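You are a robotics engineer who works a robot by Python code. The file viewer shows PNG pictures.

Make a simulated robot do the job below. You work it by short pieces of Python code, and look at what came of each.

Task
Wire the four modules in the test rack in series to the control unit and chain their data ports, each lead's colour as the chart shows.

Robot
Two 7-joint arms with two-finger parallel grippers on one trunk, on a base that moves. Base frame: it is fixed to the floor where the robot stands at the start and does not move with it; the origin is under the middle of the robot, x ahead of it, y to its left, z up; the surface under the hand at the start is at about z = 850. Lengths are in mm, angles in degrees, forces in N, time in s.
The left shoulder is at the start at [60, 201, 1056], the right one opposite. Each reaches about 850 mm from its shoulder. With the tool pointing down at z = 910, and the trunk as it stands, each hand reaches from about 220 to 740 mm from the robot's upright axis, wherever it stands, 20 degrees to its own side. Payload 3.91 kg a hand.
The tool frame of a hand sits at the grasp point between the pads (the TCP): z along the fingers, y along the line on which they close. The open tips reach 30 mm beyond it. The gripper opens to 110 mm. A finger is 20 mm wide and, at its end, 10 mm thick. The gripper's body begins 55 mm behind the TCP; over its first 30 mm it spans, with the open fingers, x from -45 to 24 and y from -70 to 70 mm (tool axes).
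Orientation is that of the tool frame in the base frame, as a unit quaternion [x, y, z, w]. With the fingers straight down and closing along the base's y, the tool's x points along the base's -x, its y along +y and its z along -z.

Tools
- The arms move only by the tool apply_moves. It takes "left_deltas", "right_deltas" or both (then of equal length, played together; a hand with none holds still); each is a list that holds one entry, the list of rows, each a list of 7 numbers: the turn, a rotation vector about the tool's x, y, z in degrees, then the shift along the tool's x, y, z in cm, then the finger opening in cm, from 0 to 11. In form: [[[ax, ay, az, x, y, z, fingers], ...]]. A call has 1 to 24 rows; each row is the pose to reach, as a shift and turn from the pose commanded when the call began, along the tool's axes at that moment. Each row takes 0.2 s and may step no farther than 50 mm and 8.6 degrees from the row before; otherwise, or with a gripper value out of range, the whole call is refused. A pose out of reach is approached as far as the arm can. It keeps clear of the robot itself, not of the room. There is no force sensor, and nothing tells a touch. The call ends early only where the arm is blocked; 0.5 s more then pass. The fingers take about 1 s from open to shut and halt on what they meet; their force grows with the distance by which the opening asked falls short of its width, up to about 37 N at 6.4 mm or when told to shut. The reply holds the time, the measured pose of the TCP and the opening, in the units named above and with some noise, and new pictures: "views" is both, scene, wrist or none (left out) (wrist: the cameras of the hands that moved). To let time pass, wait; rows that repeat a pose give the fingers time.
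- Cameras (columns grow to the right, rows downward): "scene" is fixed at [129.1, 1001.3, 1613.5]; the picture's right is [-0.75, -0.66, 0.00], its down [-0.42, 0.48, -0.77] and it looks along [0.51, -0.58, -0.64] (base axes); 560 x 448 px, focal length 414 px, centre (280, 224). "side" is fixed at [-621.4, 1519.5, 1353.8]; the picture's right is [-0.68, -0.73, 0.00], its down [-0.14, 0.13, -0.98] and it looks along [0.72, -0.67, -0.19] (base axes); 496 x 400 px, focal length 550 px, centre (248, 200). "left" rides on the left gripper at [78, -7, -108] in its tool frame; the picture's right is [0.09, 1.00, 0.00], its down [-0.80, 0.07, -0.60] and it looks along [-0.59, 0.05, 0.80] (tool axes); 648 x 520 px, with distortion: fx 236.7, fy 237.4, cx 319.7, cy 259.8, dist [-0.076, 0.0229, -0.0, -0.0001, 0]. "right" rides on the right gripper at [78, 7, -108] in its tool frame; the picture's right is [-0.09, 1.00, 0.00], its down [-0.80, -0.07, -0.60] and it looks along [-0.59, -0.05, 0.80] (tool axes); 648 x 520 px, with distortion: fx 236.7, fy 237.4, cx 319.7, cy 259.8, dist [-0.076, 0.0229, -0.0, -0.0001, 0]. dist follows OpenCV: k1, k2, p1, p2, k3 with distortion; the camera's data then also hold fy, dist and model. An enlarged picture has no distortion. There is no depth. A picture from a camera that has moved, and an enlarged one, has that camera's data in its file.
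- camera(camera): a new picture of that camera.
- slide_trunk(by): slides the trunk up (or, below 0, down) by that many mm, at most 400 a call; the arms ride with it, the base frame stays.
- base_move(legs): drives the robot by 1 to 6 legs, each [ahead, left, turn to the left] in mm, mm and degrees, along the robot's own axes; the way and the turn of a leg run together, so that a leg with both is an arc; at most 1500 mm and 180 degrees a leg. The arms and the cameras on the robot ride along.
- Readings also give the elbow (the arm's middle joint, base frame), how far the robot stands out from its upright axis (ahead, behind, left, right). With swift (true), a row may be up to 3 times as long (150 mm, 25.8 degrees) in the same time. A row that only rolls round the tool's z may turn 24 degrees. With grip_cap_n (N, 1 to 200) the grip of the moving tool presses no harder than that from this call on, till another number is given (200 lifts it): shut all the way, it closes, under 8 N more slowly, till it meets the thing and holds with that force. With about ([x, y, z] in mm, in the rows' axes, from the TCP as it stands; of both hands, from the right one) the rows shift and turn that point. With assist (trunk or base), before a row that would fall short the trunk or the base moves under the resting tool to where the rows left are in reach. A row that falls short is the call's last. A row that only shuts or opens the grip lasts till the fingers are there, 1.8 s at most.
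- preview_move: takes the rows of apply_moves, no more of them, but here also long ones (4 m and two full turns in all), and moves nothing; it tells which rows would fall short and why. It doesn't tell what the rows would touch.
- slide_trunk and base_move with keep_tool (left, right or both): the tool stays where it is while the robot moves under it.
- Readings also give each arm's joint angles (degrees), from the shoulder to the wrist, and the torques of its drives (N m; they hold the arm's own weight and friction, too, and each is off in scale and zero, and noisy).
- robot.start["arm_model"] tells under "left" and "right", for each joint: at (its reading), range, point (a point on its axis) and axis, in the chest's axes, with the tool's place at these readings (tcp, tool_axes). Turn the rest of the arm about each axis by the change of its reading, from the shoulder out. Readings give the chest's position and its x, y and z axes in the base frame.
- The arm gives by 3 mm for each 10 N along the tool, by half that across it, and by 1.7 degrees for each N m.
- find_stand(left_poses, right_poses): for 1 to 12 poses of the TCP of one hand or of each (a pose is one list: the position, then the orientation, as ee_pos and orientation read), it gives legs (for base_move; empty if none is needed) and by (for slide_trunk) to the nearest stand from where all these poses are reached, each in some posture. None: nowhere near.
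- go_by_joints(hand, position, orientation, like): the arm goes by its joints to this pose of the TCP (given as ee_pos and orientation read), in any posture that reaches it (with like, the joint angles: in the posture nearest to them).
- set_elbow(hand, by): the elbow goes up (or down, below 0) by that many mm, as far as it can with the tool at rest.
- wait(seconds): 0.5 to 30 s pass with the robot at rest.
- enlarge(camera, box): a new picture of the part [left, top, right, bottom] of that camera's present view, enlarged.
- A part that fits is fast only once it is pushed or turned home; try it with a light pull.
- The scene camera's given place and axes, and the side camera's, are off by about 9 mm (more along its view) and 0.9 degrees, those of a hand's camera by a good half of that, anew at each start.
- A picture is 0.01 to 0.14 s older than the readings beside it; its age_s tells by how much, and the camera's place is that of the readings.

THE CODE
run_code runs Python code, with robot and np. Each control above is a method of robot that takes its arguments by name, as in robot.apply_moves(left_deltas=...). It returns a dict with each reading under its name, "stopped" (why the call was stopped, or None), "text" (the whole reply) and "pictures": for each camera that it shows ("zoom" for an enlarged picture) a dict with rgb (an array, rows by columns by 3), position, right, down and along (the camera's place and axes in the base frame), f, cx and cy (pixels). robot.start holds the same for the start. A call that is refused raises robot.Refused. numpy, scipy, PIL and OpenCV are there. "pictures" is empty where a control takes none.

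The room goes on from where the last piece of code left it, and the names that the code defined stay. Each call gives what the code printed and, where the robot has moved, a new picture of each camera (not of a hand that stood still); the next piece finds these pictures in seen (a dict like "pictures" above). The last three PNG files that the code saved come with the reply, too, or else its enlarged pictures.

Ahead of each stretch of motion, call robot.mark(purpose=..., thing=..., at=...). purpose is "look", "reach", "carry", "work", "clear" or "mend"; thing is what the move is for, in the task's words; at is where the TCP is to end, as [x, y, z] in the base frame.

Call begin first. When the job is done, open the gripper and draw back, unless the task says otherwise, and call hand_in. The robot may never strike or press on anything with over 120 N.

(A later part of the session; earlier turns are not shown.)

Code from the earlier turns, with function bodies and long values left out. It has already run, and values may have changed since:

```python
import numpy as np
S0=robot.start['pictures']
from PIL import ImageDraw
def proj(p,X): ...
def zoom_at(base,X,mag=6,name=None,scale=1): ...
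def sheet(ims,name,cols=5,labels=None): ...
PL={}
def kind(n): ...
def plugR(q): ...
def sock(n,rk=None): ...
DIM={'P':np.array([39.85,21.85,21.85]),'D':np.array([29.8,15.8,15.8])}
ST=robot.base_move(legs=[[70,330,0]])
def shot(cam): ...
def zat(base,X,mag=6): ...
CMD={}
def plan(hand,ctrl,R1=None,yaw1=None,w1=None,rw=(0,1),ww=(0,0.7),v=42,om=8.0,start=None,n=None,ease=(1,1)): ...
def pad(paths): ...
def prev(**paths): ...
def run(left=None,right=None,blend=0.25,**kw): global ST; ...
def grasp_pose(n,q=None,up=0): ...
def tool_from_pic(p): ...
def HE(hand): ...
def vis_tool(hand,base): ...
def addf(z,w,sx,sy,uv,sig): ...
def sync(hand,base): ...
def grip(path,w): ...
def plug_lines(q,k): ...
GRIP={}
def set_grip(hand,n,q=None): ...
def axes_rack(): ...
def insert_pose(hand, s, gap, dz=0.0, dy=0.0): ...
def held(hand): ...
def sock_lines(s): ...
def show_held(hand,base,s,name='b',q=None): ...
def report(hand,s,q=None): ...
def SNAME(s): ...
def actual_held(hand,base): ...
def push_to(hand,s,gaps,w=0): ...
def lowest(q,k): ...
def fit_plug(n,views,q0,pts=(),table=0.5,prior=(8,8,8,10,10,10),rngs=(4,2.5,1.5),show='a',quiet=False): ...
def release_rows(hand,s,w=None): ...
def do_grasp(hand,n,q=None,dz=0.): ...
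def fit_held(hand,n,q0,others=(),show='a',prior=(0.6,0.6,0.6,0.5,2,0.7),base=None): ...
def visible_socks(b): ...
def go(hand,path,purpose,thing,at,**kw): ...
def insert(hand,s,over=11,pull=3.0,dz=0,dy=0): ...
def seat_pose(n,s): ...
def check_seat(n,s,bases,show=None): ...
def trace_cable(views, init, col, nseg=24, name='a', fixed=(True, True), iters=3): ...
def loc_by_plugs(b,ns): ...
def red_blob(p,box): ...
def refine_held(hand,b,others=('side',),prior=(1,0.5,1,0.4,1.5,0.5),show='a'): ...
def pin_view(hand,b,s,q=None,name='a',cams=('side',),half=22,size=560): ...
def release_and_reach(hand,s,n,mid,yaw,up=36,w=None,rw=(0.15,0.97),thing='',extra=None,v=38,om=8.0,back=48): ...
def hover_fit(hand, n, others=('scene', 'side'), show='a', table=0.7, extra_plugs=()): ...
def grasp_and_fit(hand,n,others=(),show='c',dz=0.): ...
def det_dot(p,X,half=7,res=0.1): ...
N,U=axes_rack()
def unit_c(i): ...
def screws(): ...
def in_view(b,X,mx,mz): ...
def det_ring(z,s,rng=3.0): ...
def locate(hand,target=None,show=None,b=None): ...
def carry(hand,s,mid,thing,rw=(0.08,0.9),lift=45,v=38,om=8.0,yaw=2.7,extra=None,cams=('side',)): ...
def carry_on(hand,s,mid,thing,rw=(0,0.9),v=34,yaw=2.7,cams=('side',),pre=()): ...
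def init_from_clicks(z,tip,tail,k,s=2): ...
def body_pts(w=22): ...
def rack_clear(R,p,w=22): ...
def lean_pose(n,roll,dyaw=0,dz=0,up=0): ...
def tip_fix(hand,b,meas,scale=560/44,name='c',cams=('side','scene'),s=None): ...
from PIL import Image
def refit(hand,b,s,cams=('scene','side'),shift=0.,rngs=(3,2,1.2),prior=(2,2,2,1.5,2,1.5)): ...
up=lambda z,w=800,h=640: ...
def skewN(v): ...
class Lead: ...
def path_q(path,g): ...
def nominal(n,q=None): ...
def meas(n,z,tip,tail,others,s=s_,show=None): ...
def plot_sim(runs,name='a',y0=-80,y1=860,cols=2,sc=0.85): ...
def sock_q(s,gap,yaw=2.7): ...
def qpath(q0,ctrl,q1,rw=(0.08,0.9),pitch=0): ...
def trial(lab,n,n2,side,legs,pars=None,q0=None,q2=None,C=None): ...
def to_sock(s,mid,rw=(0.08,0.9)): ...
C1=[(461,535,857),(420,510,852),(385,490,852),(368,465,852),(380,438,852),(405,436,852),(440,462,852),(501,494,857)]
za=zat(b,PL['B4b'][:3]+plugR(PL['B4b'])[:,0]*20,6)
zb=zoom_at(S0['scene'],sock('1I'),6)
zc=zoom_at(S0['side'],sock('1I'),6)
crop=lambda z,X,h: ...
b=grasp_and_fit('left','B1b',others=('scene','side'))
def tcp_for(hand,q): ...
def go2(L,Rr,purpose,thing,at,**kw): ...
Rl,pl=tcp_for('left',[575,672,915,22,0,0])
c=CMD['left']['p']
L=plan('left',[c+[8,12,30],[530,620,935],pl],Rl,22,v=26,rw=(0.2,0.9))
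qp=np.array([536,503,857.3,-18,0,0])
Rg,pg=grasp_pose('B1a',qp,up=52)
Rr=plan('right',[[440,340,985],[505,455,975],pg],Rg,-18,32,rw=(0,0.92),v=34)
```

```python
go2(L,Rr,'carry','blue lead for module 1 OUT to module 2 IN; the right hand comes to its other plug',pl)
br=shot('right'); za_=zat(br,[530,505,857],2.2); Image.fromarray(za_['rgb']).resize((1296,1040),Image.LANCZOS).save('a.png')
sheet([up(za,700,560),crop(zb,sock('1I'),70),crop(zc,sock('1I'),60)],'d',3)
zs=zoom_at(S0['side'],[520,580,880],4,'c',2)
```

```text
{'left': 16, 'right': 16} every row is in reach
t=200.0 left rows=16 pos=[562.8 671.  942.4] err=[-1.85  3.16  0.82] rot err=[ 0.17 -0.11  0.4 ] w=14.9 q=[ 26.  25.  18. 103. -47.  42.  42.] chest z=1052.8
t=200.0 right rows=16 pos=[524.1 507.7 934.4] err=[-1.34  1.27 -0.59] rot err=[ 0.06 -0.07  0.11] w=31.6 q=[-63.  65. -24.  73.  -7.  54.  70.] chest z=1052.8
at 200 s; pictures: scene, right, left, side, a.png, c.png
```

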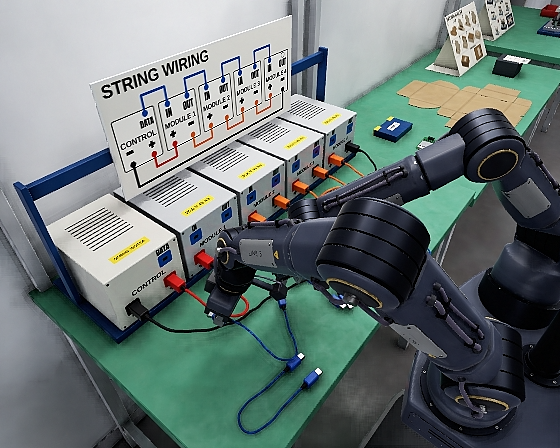

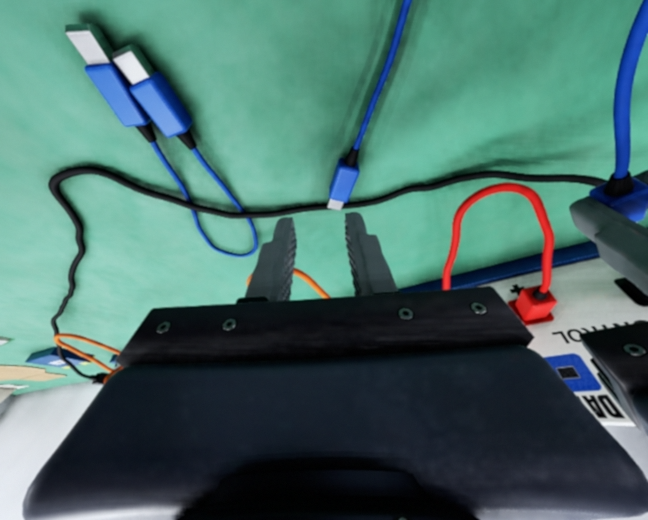

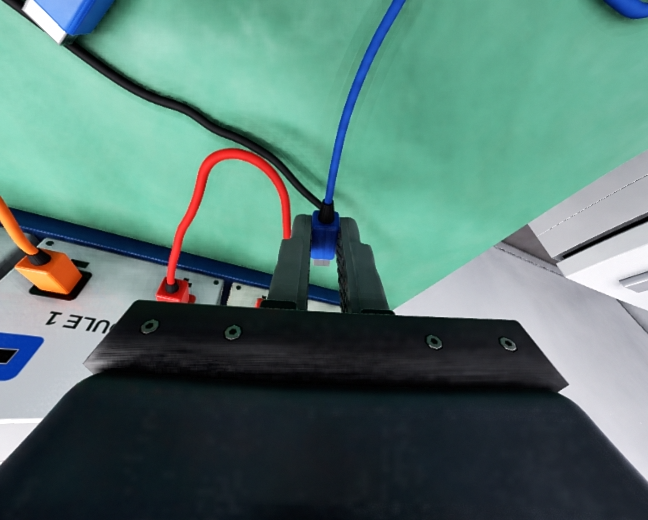

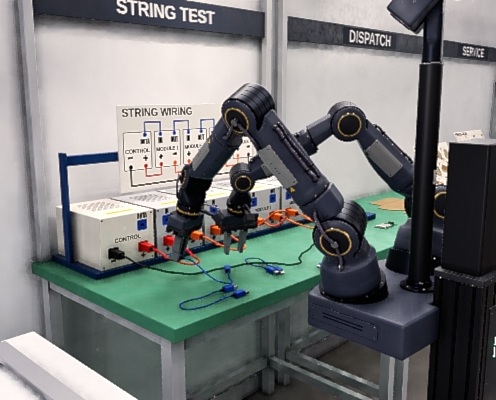

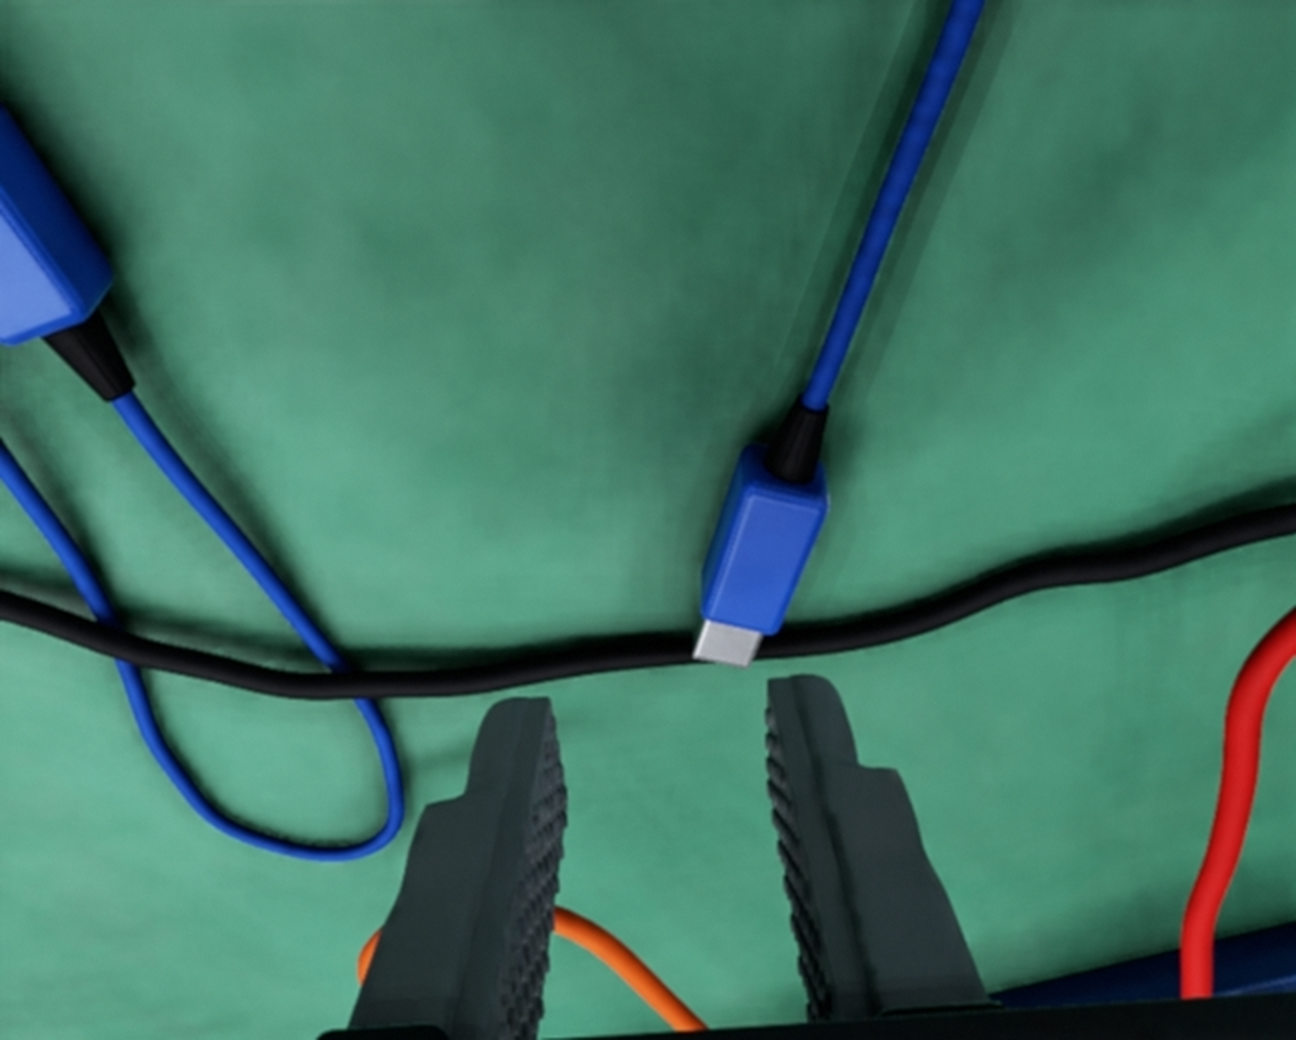

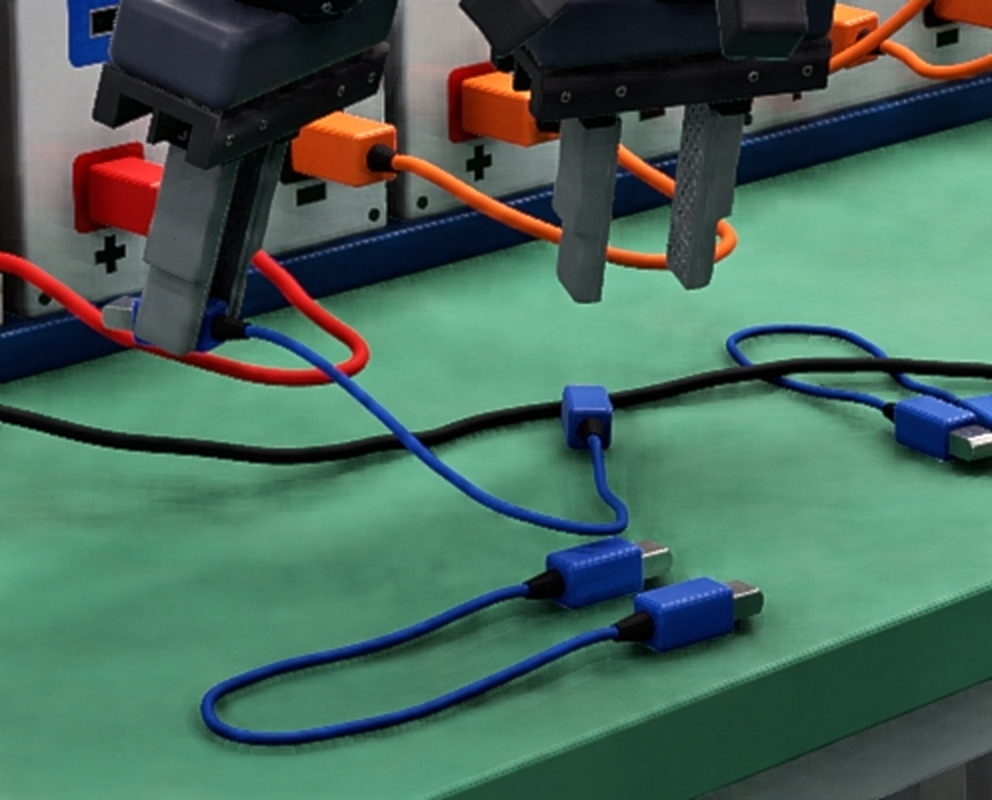

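```python
q0=init_from_clicks(za_,(725,645),(815,405),'D',s=2); q0[4]=-8; q0[2]+=2; print(q0)
q=fit_plug('B1a',[zat(br,q0[:3],4),zoom_at(S0['side'],q0[:3],6),zoom_at(S0['scene'],q0[:3],6)],q0,table=1.5,prior=(4,4,3,6,6,6),rngs=(3,2,1.2),show='c'); PL['B1a']=q
b=hover_fit('right','B1a',table=1.5)
```

```text
length 51.6
[539.06 524.55 859.2  -36.19  -8.     0.  ]
B1a [536.11 524.72 860.47 -35.71  -2.65   4.69] sd [0.31 0.16 0.36 0.71 2.68 1.01] low 2.2 [(59, 0.11), (27, 0.36), (28, 0.19)]
B1a [535.79 524.27 857.77 -36.9    0.05   3.81] sd [0.58 0.52 0.39 0.88 1.2  1.57] low 0.1 [(33, 0.07), (42, 0.19)]
sync right [-0.71  0.19 -0.42] [-0.05  0.08  0.04]
B1a [536.32 523.87 857.63 -36.05   0.23   3.62] sd [0.55 0.5  0.34 0.53 0.96 0.89] low -0.0 hand edges 59 0.02
at 200 s; pictures: c.png, a.png
```

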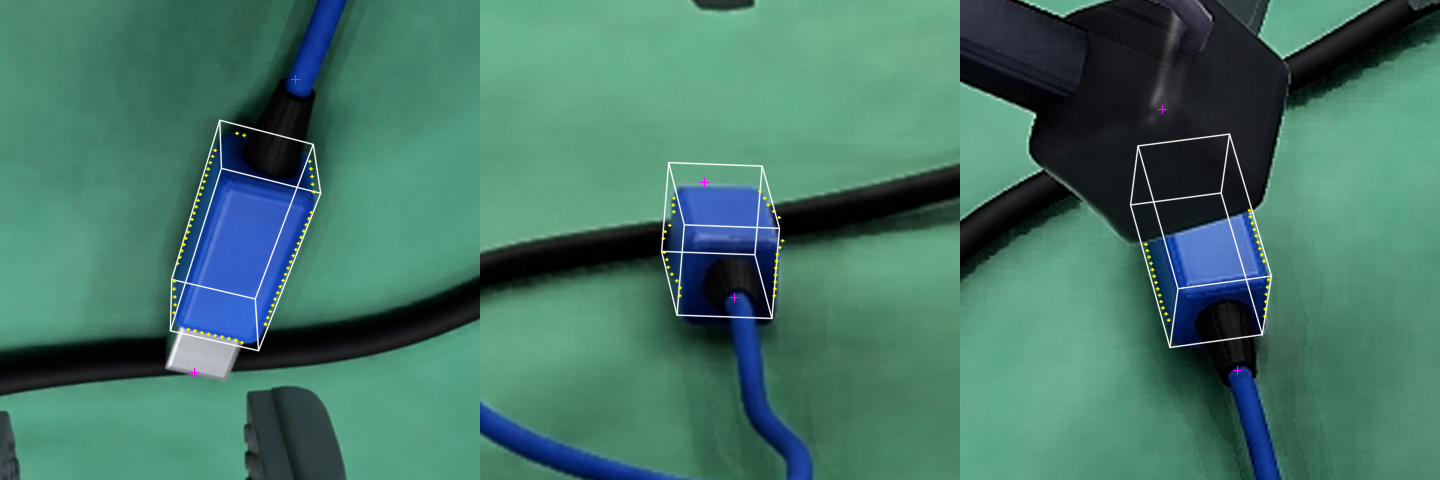

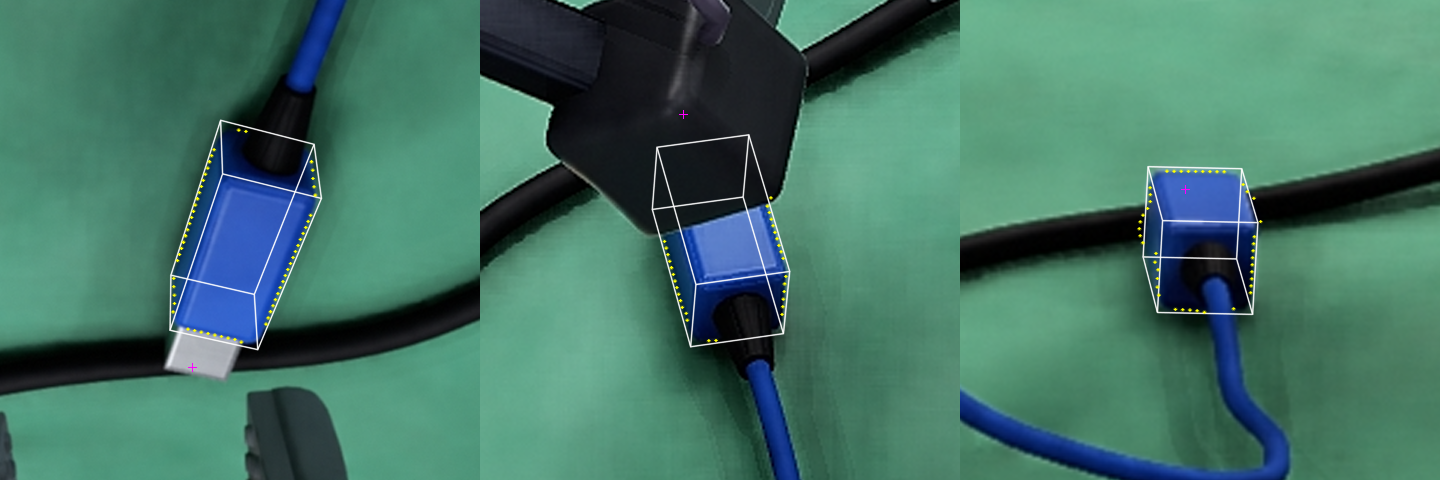

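```python
Rg,pg=grasp_pose('B1a'); path=plan('right',[pg+[0,0,22],pg],Rg,v=16,rw=(0,0.7)); r=prev(right=path)
qa=np.array([526.73,503.25,857.5,19.7,0,0]); qb=np.array([484.4,550.2,857.3,32,0,0])
runs=[trial('B1 test','B1b','B1a',-1,[([qb[:3]+[8,12,30],[540,624,908]],np.array([574,674,915,22,0,0.]),(0.2,0.9))],pars=[(62,300),(70,200),(80,400),(90,300)],q0=qb,q2=qa,C=C1)]
print('seen',PL['B1a'])
zs=zoom_at(S0['side'],[500,600,880],6); zt=zoom_at(S0['scene'],[490,600,880],5)
ims=[]
for z in (zs,zt):
    im=Image.fromarray(up(z,z['rgb'].shape[1]*2,z['rgb'].shape[0]*2)); d=ImageDraw.Draw(im)
    for o,col in zip(runs[0][1],['cyan','yellow','magenta','red']):
        for u in proj(z,o[-1][1])*2: d.ellipse([u[0]-3,u[1]-3,u[0]+3,u[1]+3],fill=col)
    ims.append(np.array(im))
sheet(ims,'a',2)
```

```text
{'right': 6} every row is in reach
B1 test 62 300 [533. 497. 857. -10.  -1.   0.] max roll on way 1
B1 test 70 200 [534. 490. 857. -39.  -1.   1.] max roll on way 1
B1 test 80 400 [532. 495. 857. -32.  -1.   0.] max roll on way 0
B1 test 90 300 [533. 491. 857. -43.  -1.   1.] max roll on way 1
seen [536.32 523.87 857.63 -36.05   0.23   3.62]
at 200 s; pictures: scene, side
```

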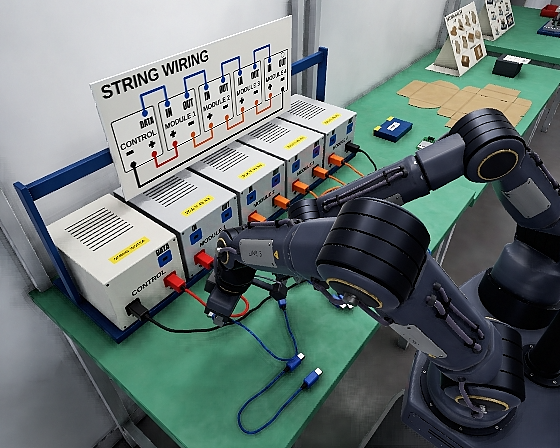

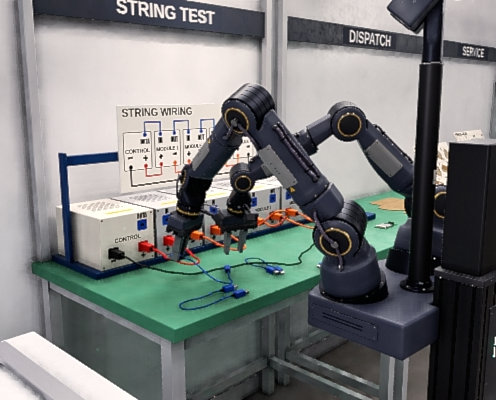

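```python
sheet([np.array(Image.fromarray(i).resize((i.shape[1]*7//8,i.shape[0]*7//8))) for i in ims],'d',2)
q=PL['B1a'].copy(); q[3]=-31; q[4:]=0; q[2]=857.3; PL['B1a']=q
def grasp2(hand,n,others=(),mid=None,show='c',thing='blue plug'):
    Rg,pg=grasp_pose(n); c=CMD[hand]['p']; h=c[2]-pg[2]
    path=plan(hand,[pg+[0,0,min(24,h*0.5)],pg],Rg,v=16,rw=(0,0.65))
    go(hand,path+[path[-1]]+[dict(path[-1],w=0)],'reach',thing,pg,blend=0)
    k=kind(n); w=ST[hand+'_width']; assert DIM[k][1]-3.5<w<DIM[k][1]+1.5,w
    q0=PL[n].copy(); q0[5]=0; c=CMD[hand]; q0[:3]-=c['R'][:,1]*((q0[:3]-c['p'])@c['R'][:,1])
    b,q=fit_held(hand,n,q0,others,show=show,prior=(1,1,0.7,0.5,0.8,0.7)); set_grip(hand,n,q); return b
b=grasp2('right','B1a',others=('side',),thing='other plug of the blue lead')
```

```text
{'right': 8} every row is in reach
t=202.3 right rows=8 pos=[527.7 530.  883.1] err=[0.89 0.41 0.11] rot err=[-0.09  0.17  0.29] w=14.7 q=[-63.  75. -26.  64.  -3.  57.  83.] chest z=1052.8
B1a [536.35 523.8  857.43 -31.18   0.08   0.14] sd [0.37 0.27 0.31 0.4  0.67 0.64] low 0.1 [(53, 0.16), (31, 0.15)]
grip [-3.68 -0.05 27.65] [ 0.14  0.08 -0.18]
at 202 s; pictures: scene, right, side, d.png, c.png
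```

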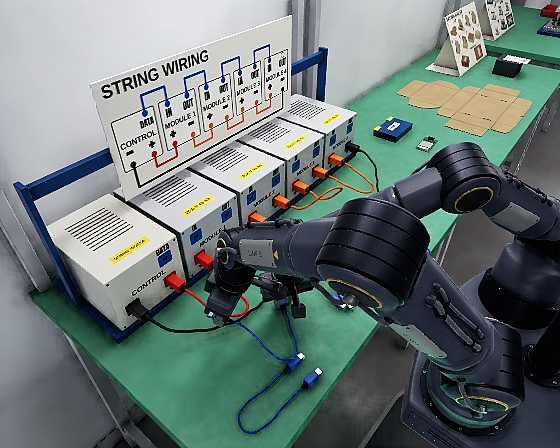

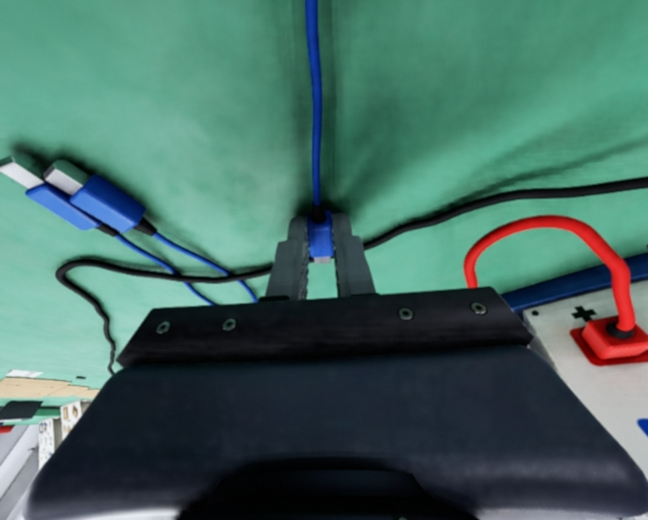

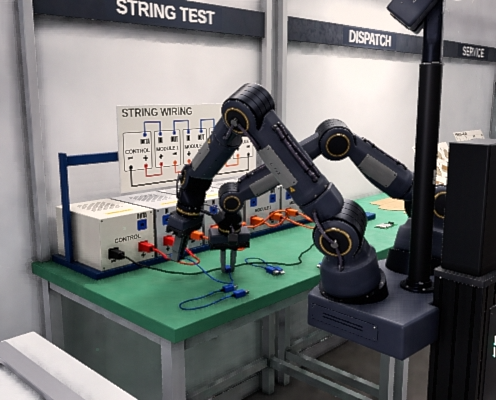

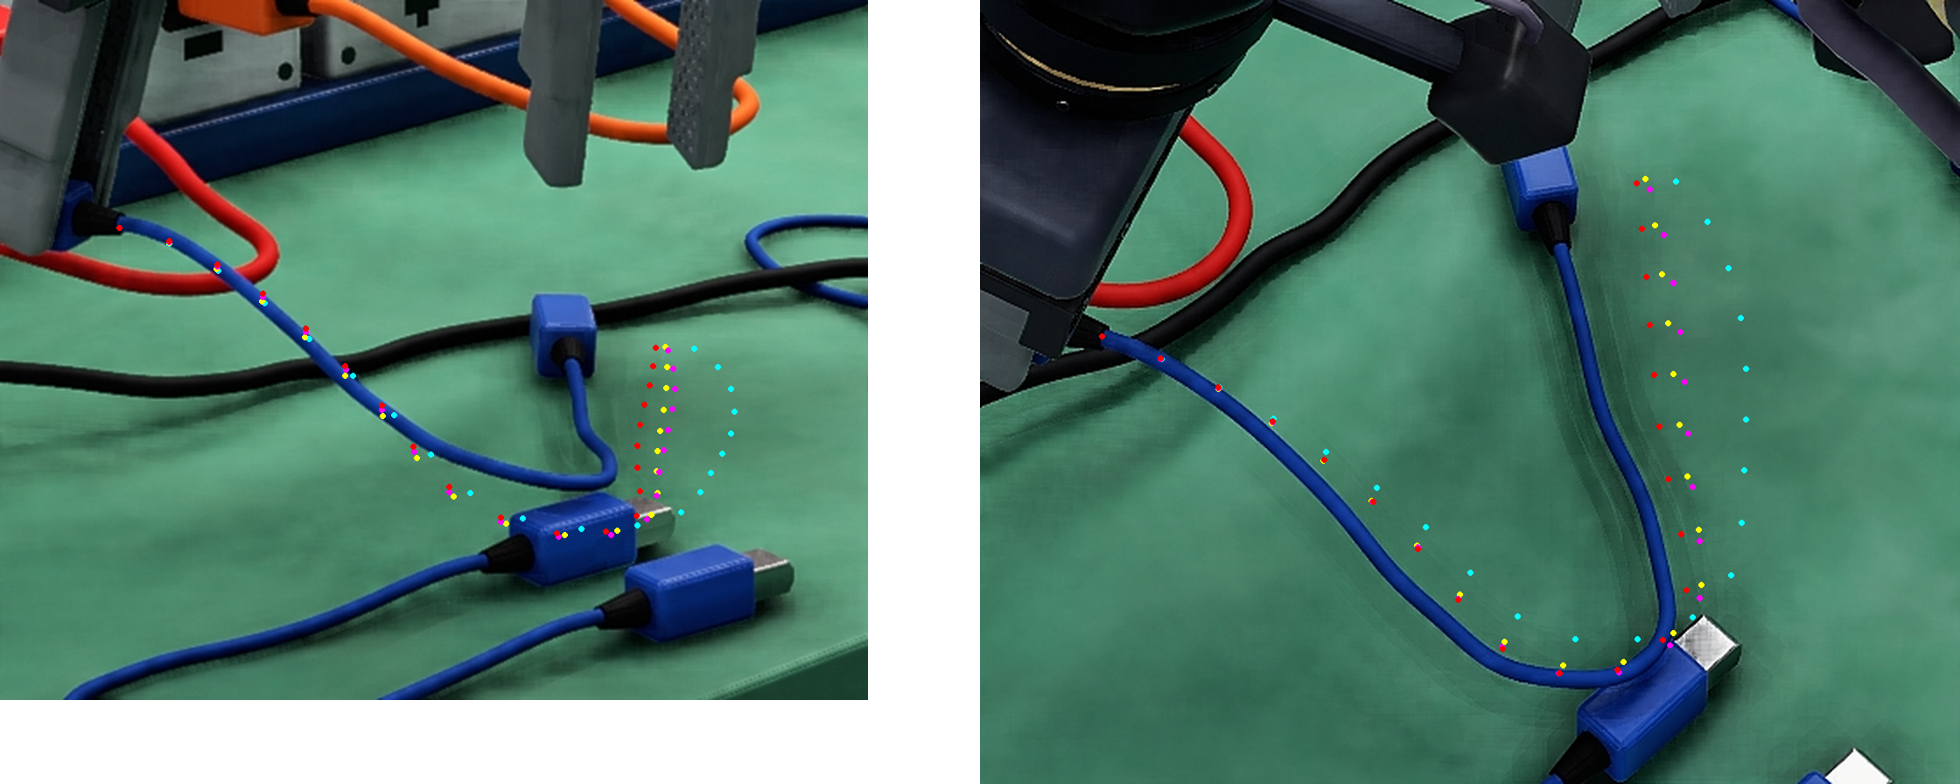

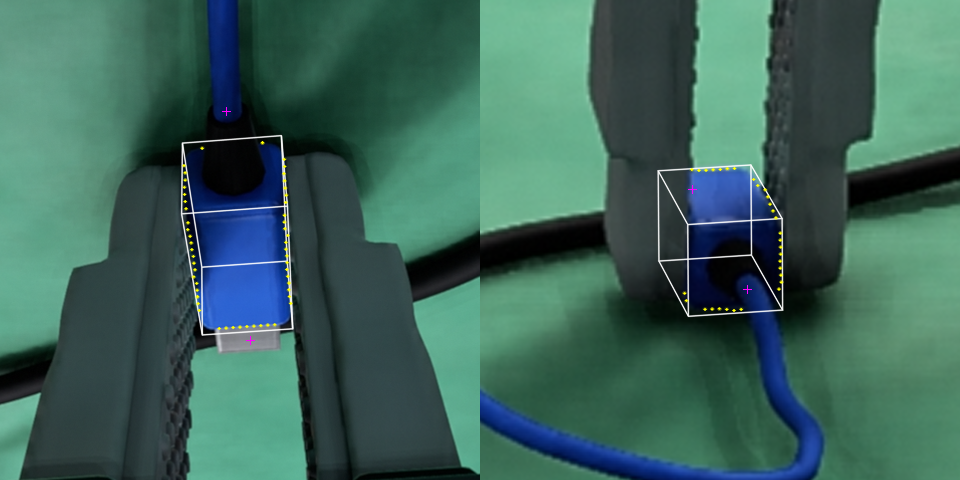

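```python
def both(Lspec,Rspec,v=32):
    # two plans with the same number of rows
    m=max(len(plan('left',**Lspec,v=v)),len(plan('right',**Rspec,v=v)))
    L=plan('left',**Lspec,n=m); Rr=plan('right',**Rspec,n=m)
    print('spacing',[int(np.linalg.norm(a['p']-b_['p'])) for a,b_ in zip(L,Rr)]); return L,Rr
Ri,pi_=insert_pose('left','1O',21); Rw,pw=tcp_for('right',[672,328,984,-6,0,0]); cl=CMD['left']['p']; cr=CMD['right']['p']
L,Rr=both(dict(ctrl=[cl+[10,-12,34],[620,570,1004],pi_-N*28+[0,0,2],pi_],R1=Ri,yaw1=2.7,rw=(0.05,0.85)),dict(ctrl=[cr+[4,-8,40],[580,425,985],pw],R1=Rw,yaw1=-6,rw=(0.1,0.9)),v=28)
r=prev(left=L,right=Rr)
for a,b_ in zip(L,Rr): print(a['p'].round(),b_['p'].round())
```

```text
spacing [154, 154, 153, 150, 148, 145, 143, 142, 142, 145, 153, 159]
{'left': 12, 'right': 12} every row is in reach
[568. 664. 951.] [529. 525. 894.]
[575. 652. 966.] [536. 512. 912.]
[586. 633. 978.] [546. 494. 929.]
[597. 613. 987.] [558. 474. 944.]
[609. 592. 993.] [570. 454. 957.]
[621. 571. 998.] [584. 433. 969.]
[ 633.  550. 1001.] [598. 412. 979.]
[ 645.  529. 1004.] [612. 391. 989.]
[ 659.  509. 1006.] [628. 371. 997.]
[ 677.  492. 1006.] [ 644.  350. 1004.]
[ 692.  484. 1006.] [ 656.  335. 1008.]
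[ 699.  484. 1006.] [ 661.  329. 1010.]
at 202 s; pictures: scene, side
```

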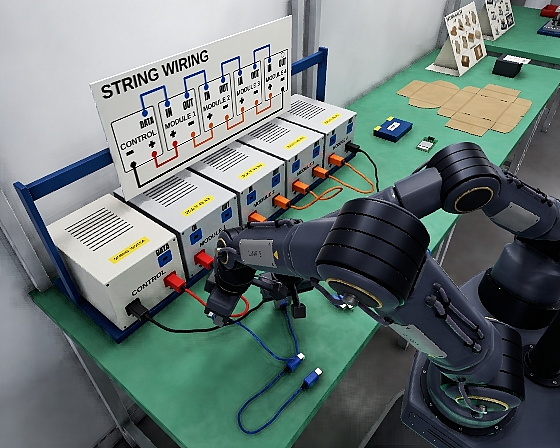

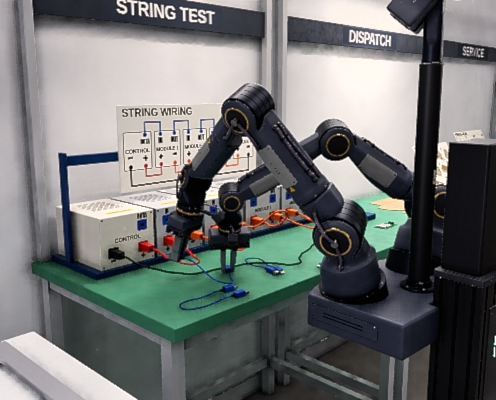

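```python
L,Rr=both(dict(ctrl=[cl+[10,-10,34],[620,572,1004],pi_-N*28+[0,0,2],pi_],R1=Ri,yaw1=2.7,rw=(0.0,0.6)),dict(ctrl=[cr+[3,-8,42],[578,422,985],pw],R1=Rw,yaw1=-3,rw=(0.05,0.6)),v=28)
L=[dict(CMD['left'])]+L; Rr=Rr+[Rr[-1]]
camp=lambda w,h: w['p']+w['R']@HE(h)[1]
print([int(np.linalg.norm(camp(a,'left')-camp(b_,'right'))) for a,b_ in zip(L,Rr)],[int(np.linalg.norm(a['p']-b_['p'])) for a,b_ in zip(L,Rr)])
go2(L,Rr,'carry','blue lead to module 1 OUT and module 2 IN',insert_pose('left','1O',0.4)[1])
b=locate('left','1O' if False else None,show='d'); sync('left',b); report('left','1O'); show_held('left',b,'1O'); pin_view('left',b,'1O',cams=('side','scene'))
```

```text
spacing [155, 155, 154, 152, 149, 146, 144, 143, 143, 146, 153, 159]
[67, 73, 86, 100, 112, 125, 133, 135, 134, 135, 132, 133, 135] [154, 160, 166, 166, 165, 164, 162, 161, 160, 160, 158, 158, 159]
{'left': 13, 'right': 13} every row is in reach
t=205.3 left rows=13 pos=[ 701.   485.1 1004.4] err=[ 1.62  1.53 -1.23] rot err=[ 0.11 -0.12  0.22] w=14.9 q=[  3.  46.  26.  69. -47.  64.  34.] chest z=1052.7
t=205.3 right rows=13 pos=[ 662.8  329.5 1010.4] err=[1.93 0.25 0.86] rot err=[ 0.14 -0.16  0.03] w=14.6 q=[-39.  51. -22.  68. -11.  57.  34.] chest z=1052.7
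left59 [-0.1   0.01  0.   -1.14  0.22 -0.09] sd [0.26 0.41 0.32] {'CD': 0.4, '1I': 0.2, '2I': 0.1, '2O': 0.2, 's0Rt': 0.6, 's0Rb': 0.1, 's1Rb': 0.1, 's2Lb': 0.2}
sync left [-0.16  1.06  0.08] [ 0.08 -0.17  0.08]
tip (N,U,z) [-7.59  1.56 -0.09] front [-20.59   1.53  -0.13] ang [ 0.14 -0.21  0.09]
at 205 s; pictures: scene, right, left, side, d.png, b.png, a.png
```

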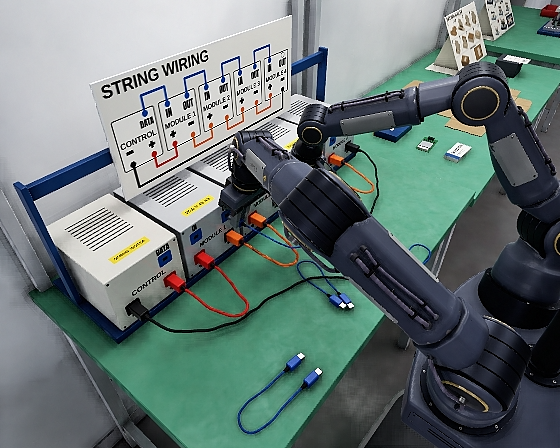

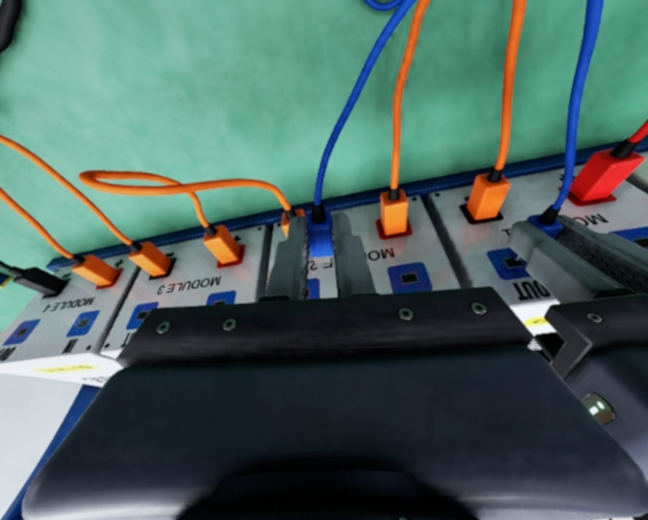

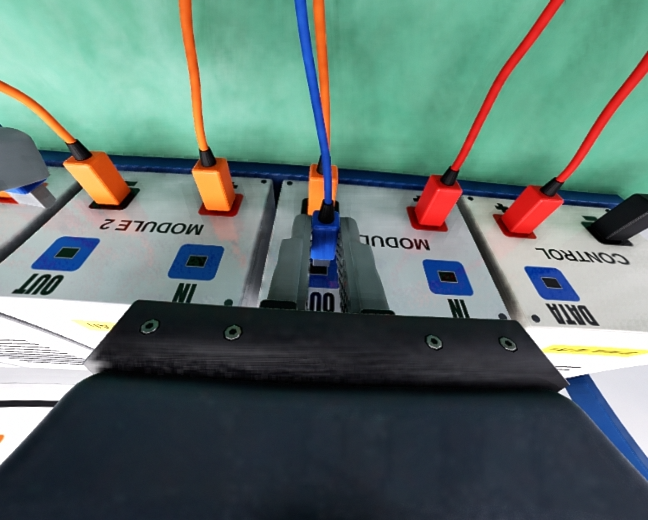

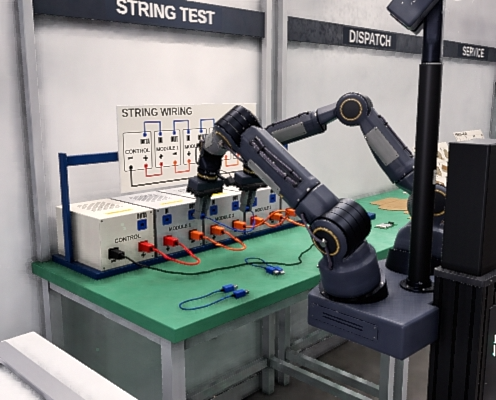

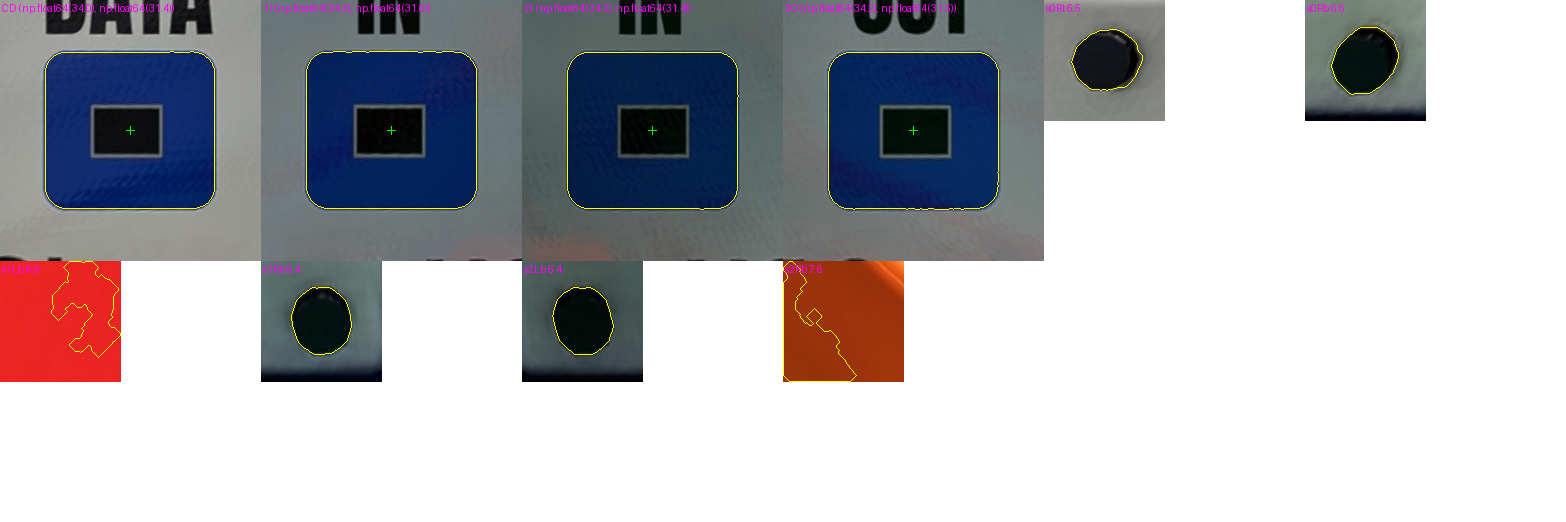

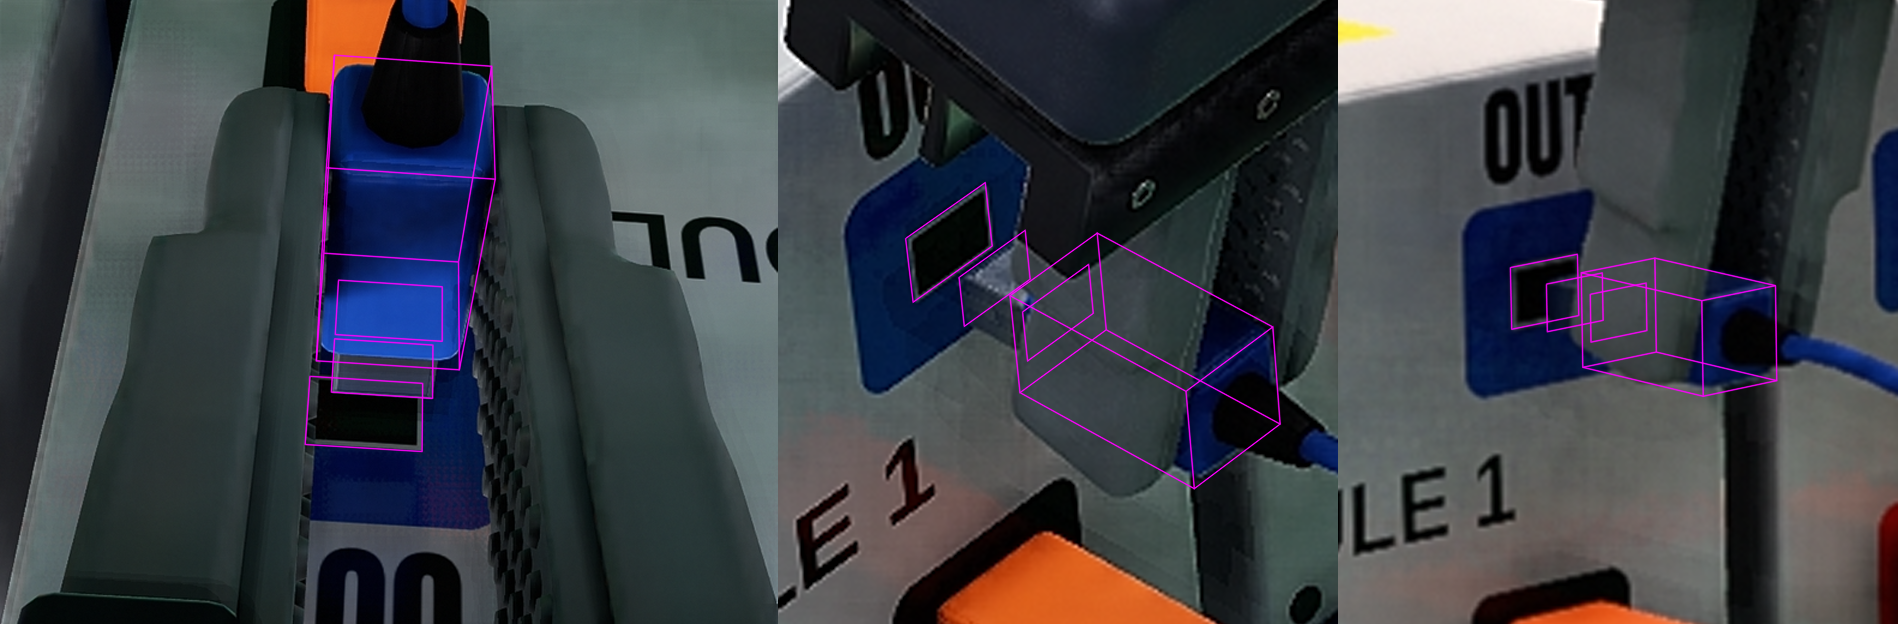

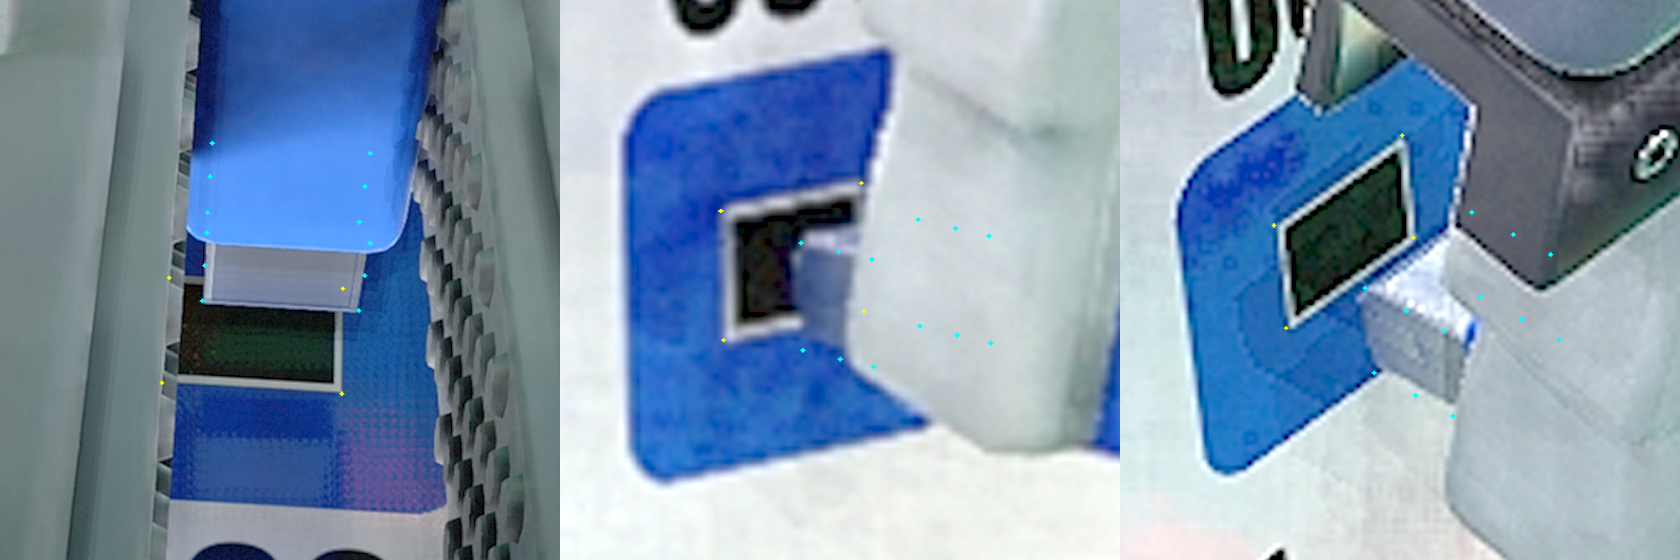

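```python
q=refit('left',b,'1O',rngs=(1.5,1.0),prior=(1,1,1,1,1,1))
b=insert('left','1O',over=10,pull=2.5,dz=-0.2)
```

```text
B1b [710.29 485.55 979.36   2.92   0.03   0.01] sd [0.32 0.14 0.28 0.66 0.78 0.88] low 122.1 [(53, 0.18), (16, 0.07), (18, 0.53)]
grip [-2.94  0.14 28.  ] [0.16 0.32 0.36]
tip (N,U,z) [-8.16  1.58  0.29] front [-21.16   1.54   0.3 ] ang [0.21 0.03 0.01]
t=207.5 left rows=9 pos=[ 721.7  484.2 1004.8] err=[ 3.37 -0.25 -0.09] rot err=[-0.03 -0.12 -0.18] w=14.9 q=[  2.  49.  25.  63. -47.  65.  31.] chest z=1053.0
torque change [-0.52 -0.43  0.58  1.7   0.77  1.13 -0.03]
left60 [ 0.   -0.02 -0.06 -0.75 -0.05 -0.03] sd [0.3  0.41 0.29] {'CD': 0.6, '1I': 0.2, '2I': 0.2, 's0Rt': 0.6, 's0Rb': 0.2, 's1Lt': 0.6, 's1Rb': 0.2, 's2Lt': 0.6, 's2Lb': 0.2}
tool vs cmd (N,U,z) [ 2.5   0.2  -0.02] [-0.03 -0.2  -0.18]
tip (N,U,z) [13.09  0.06 -0.09] front [ 0.09  0.1  -0.13] ang [-0.18 -0.2  -0.04]
at 208 s; pictures: scene, left, side, c.png, a.png, b.png
```

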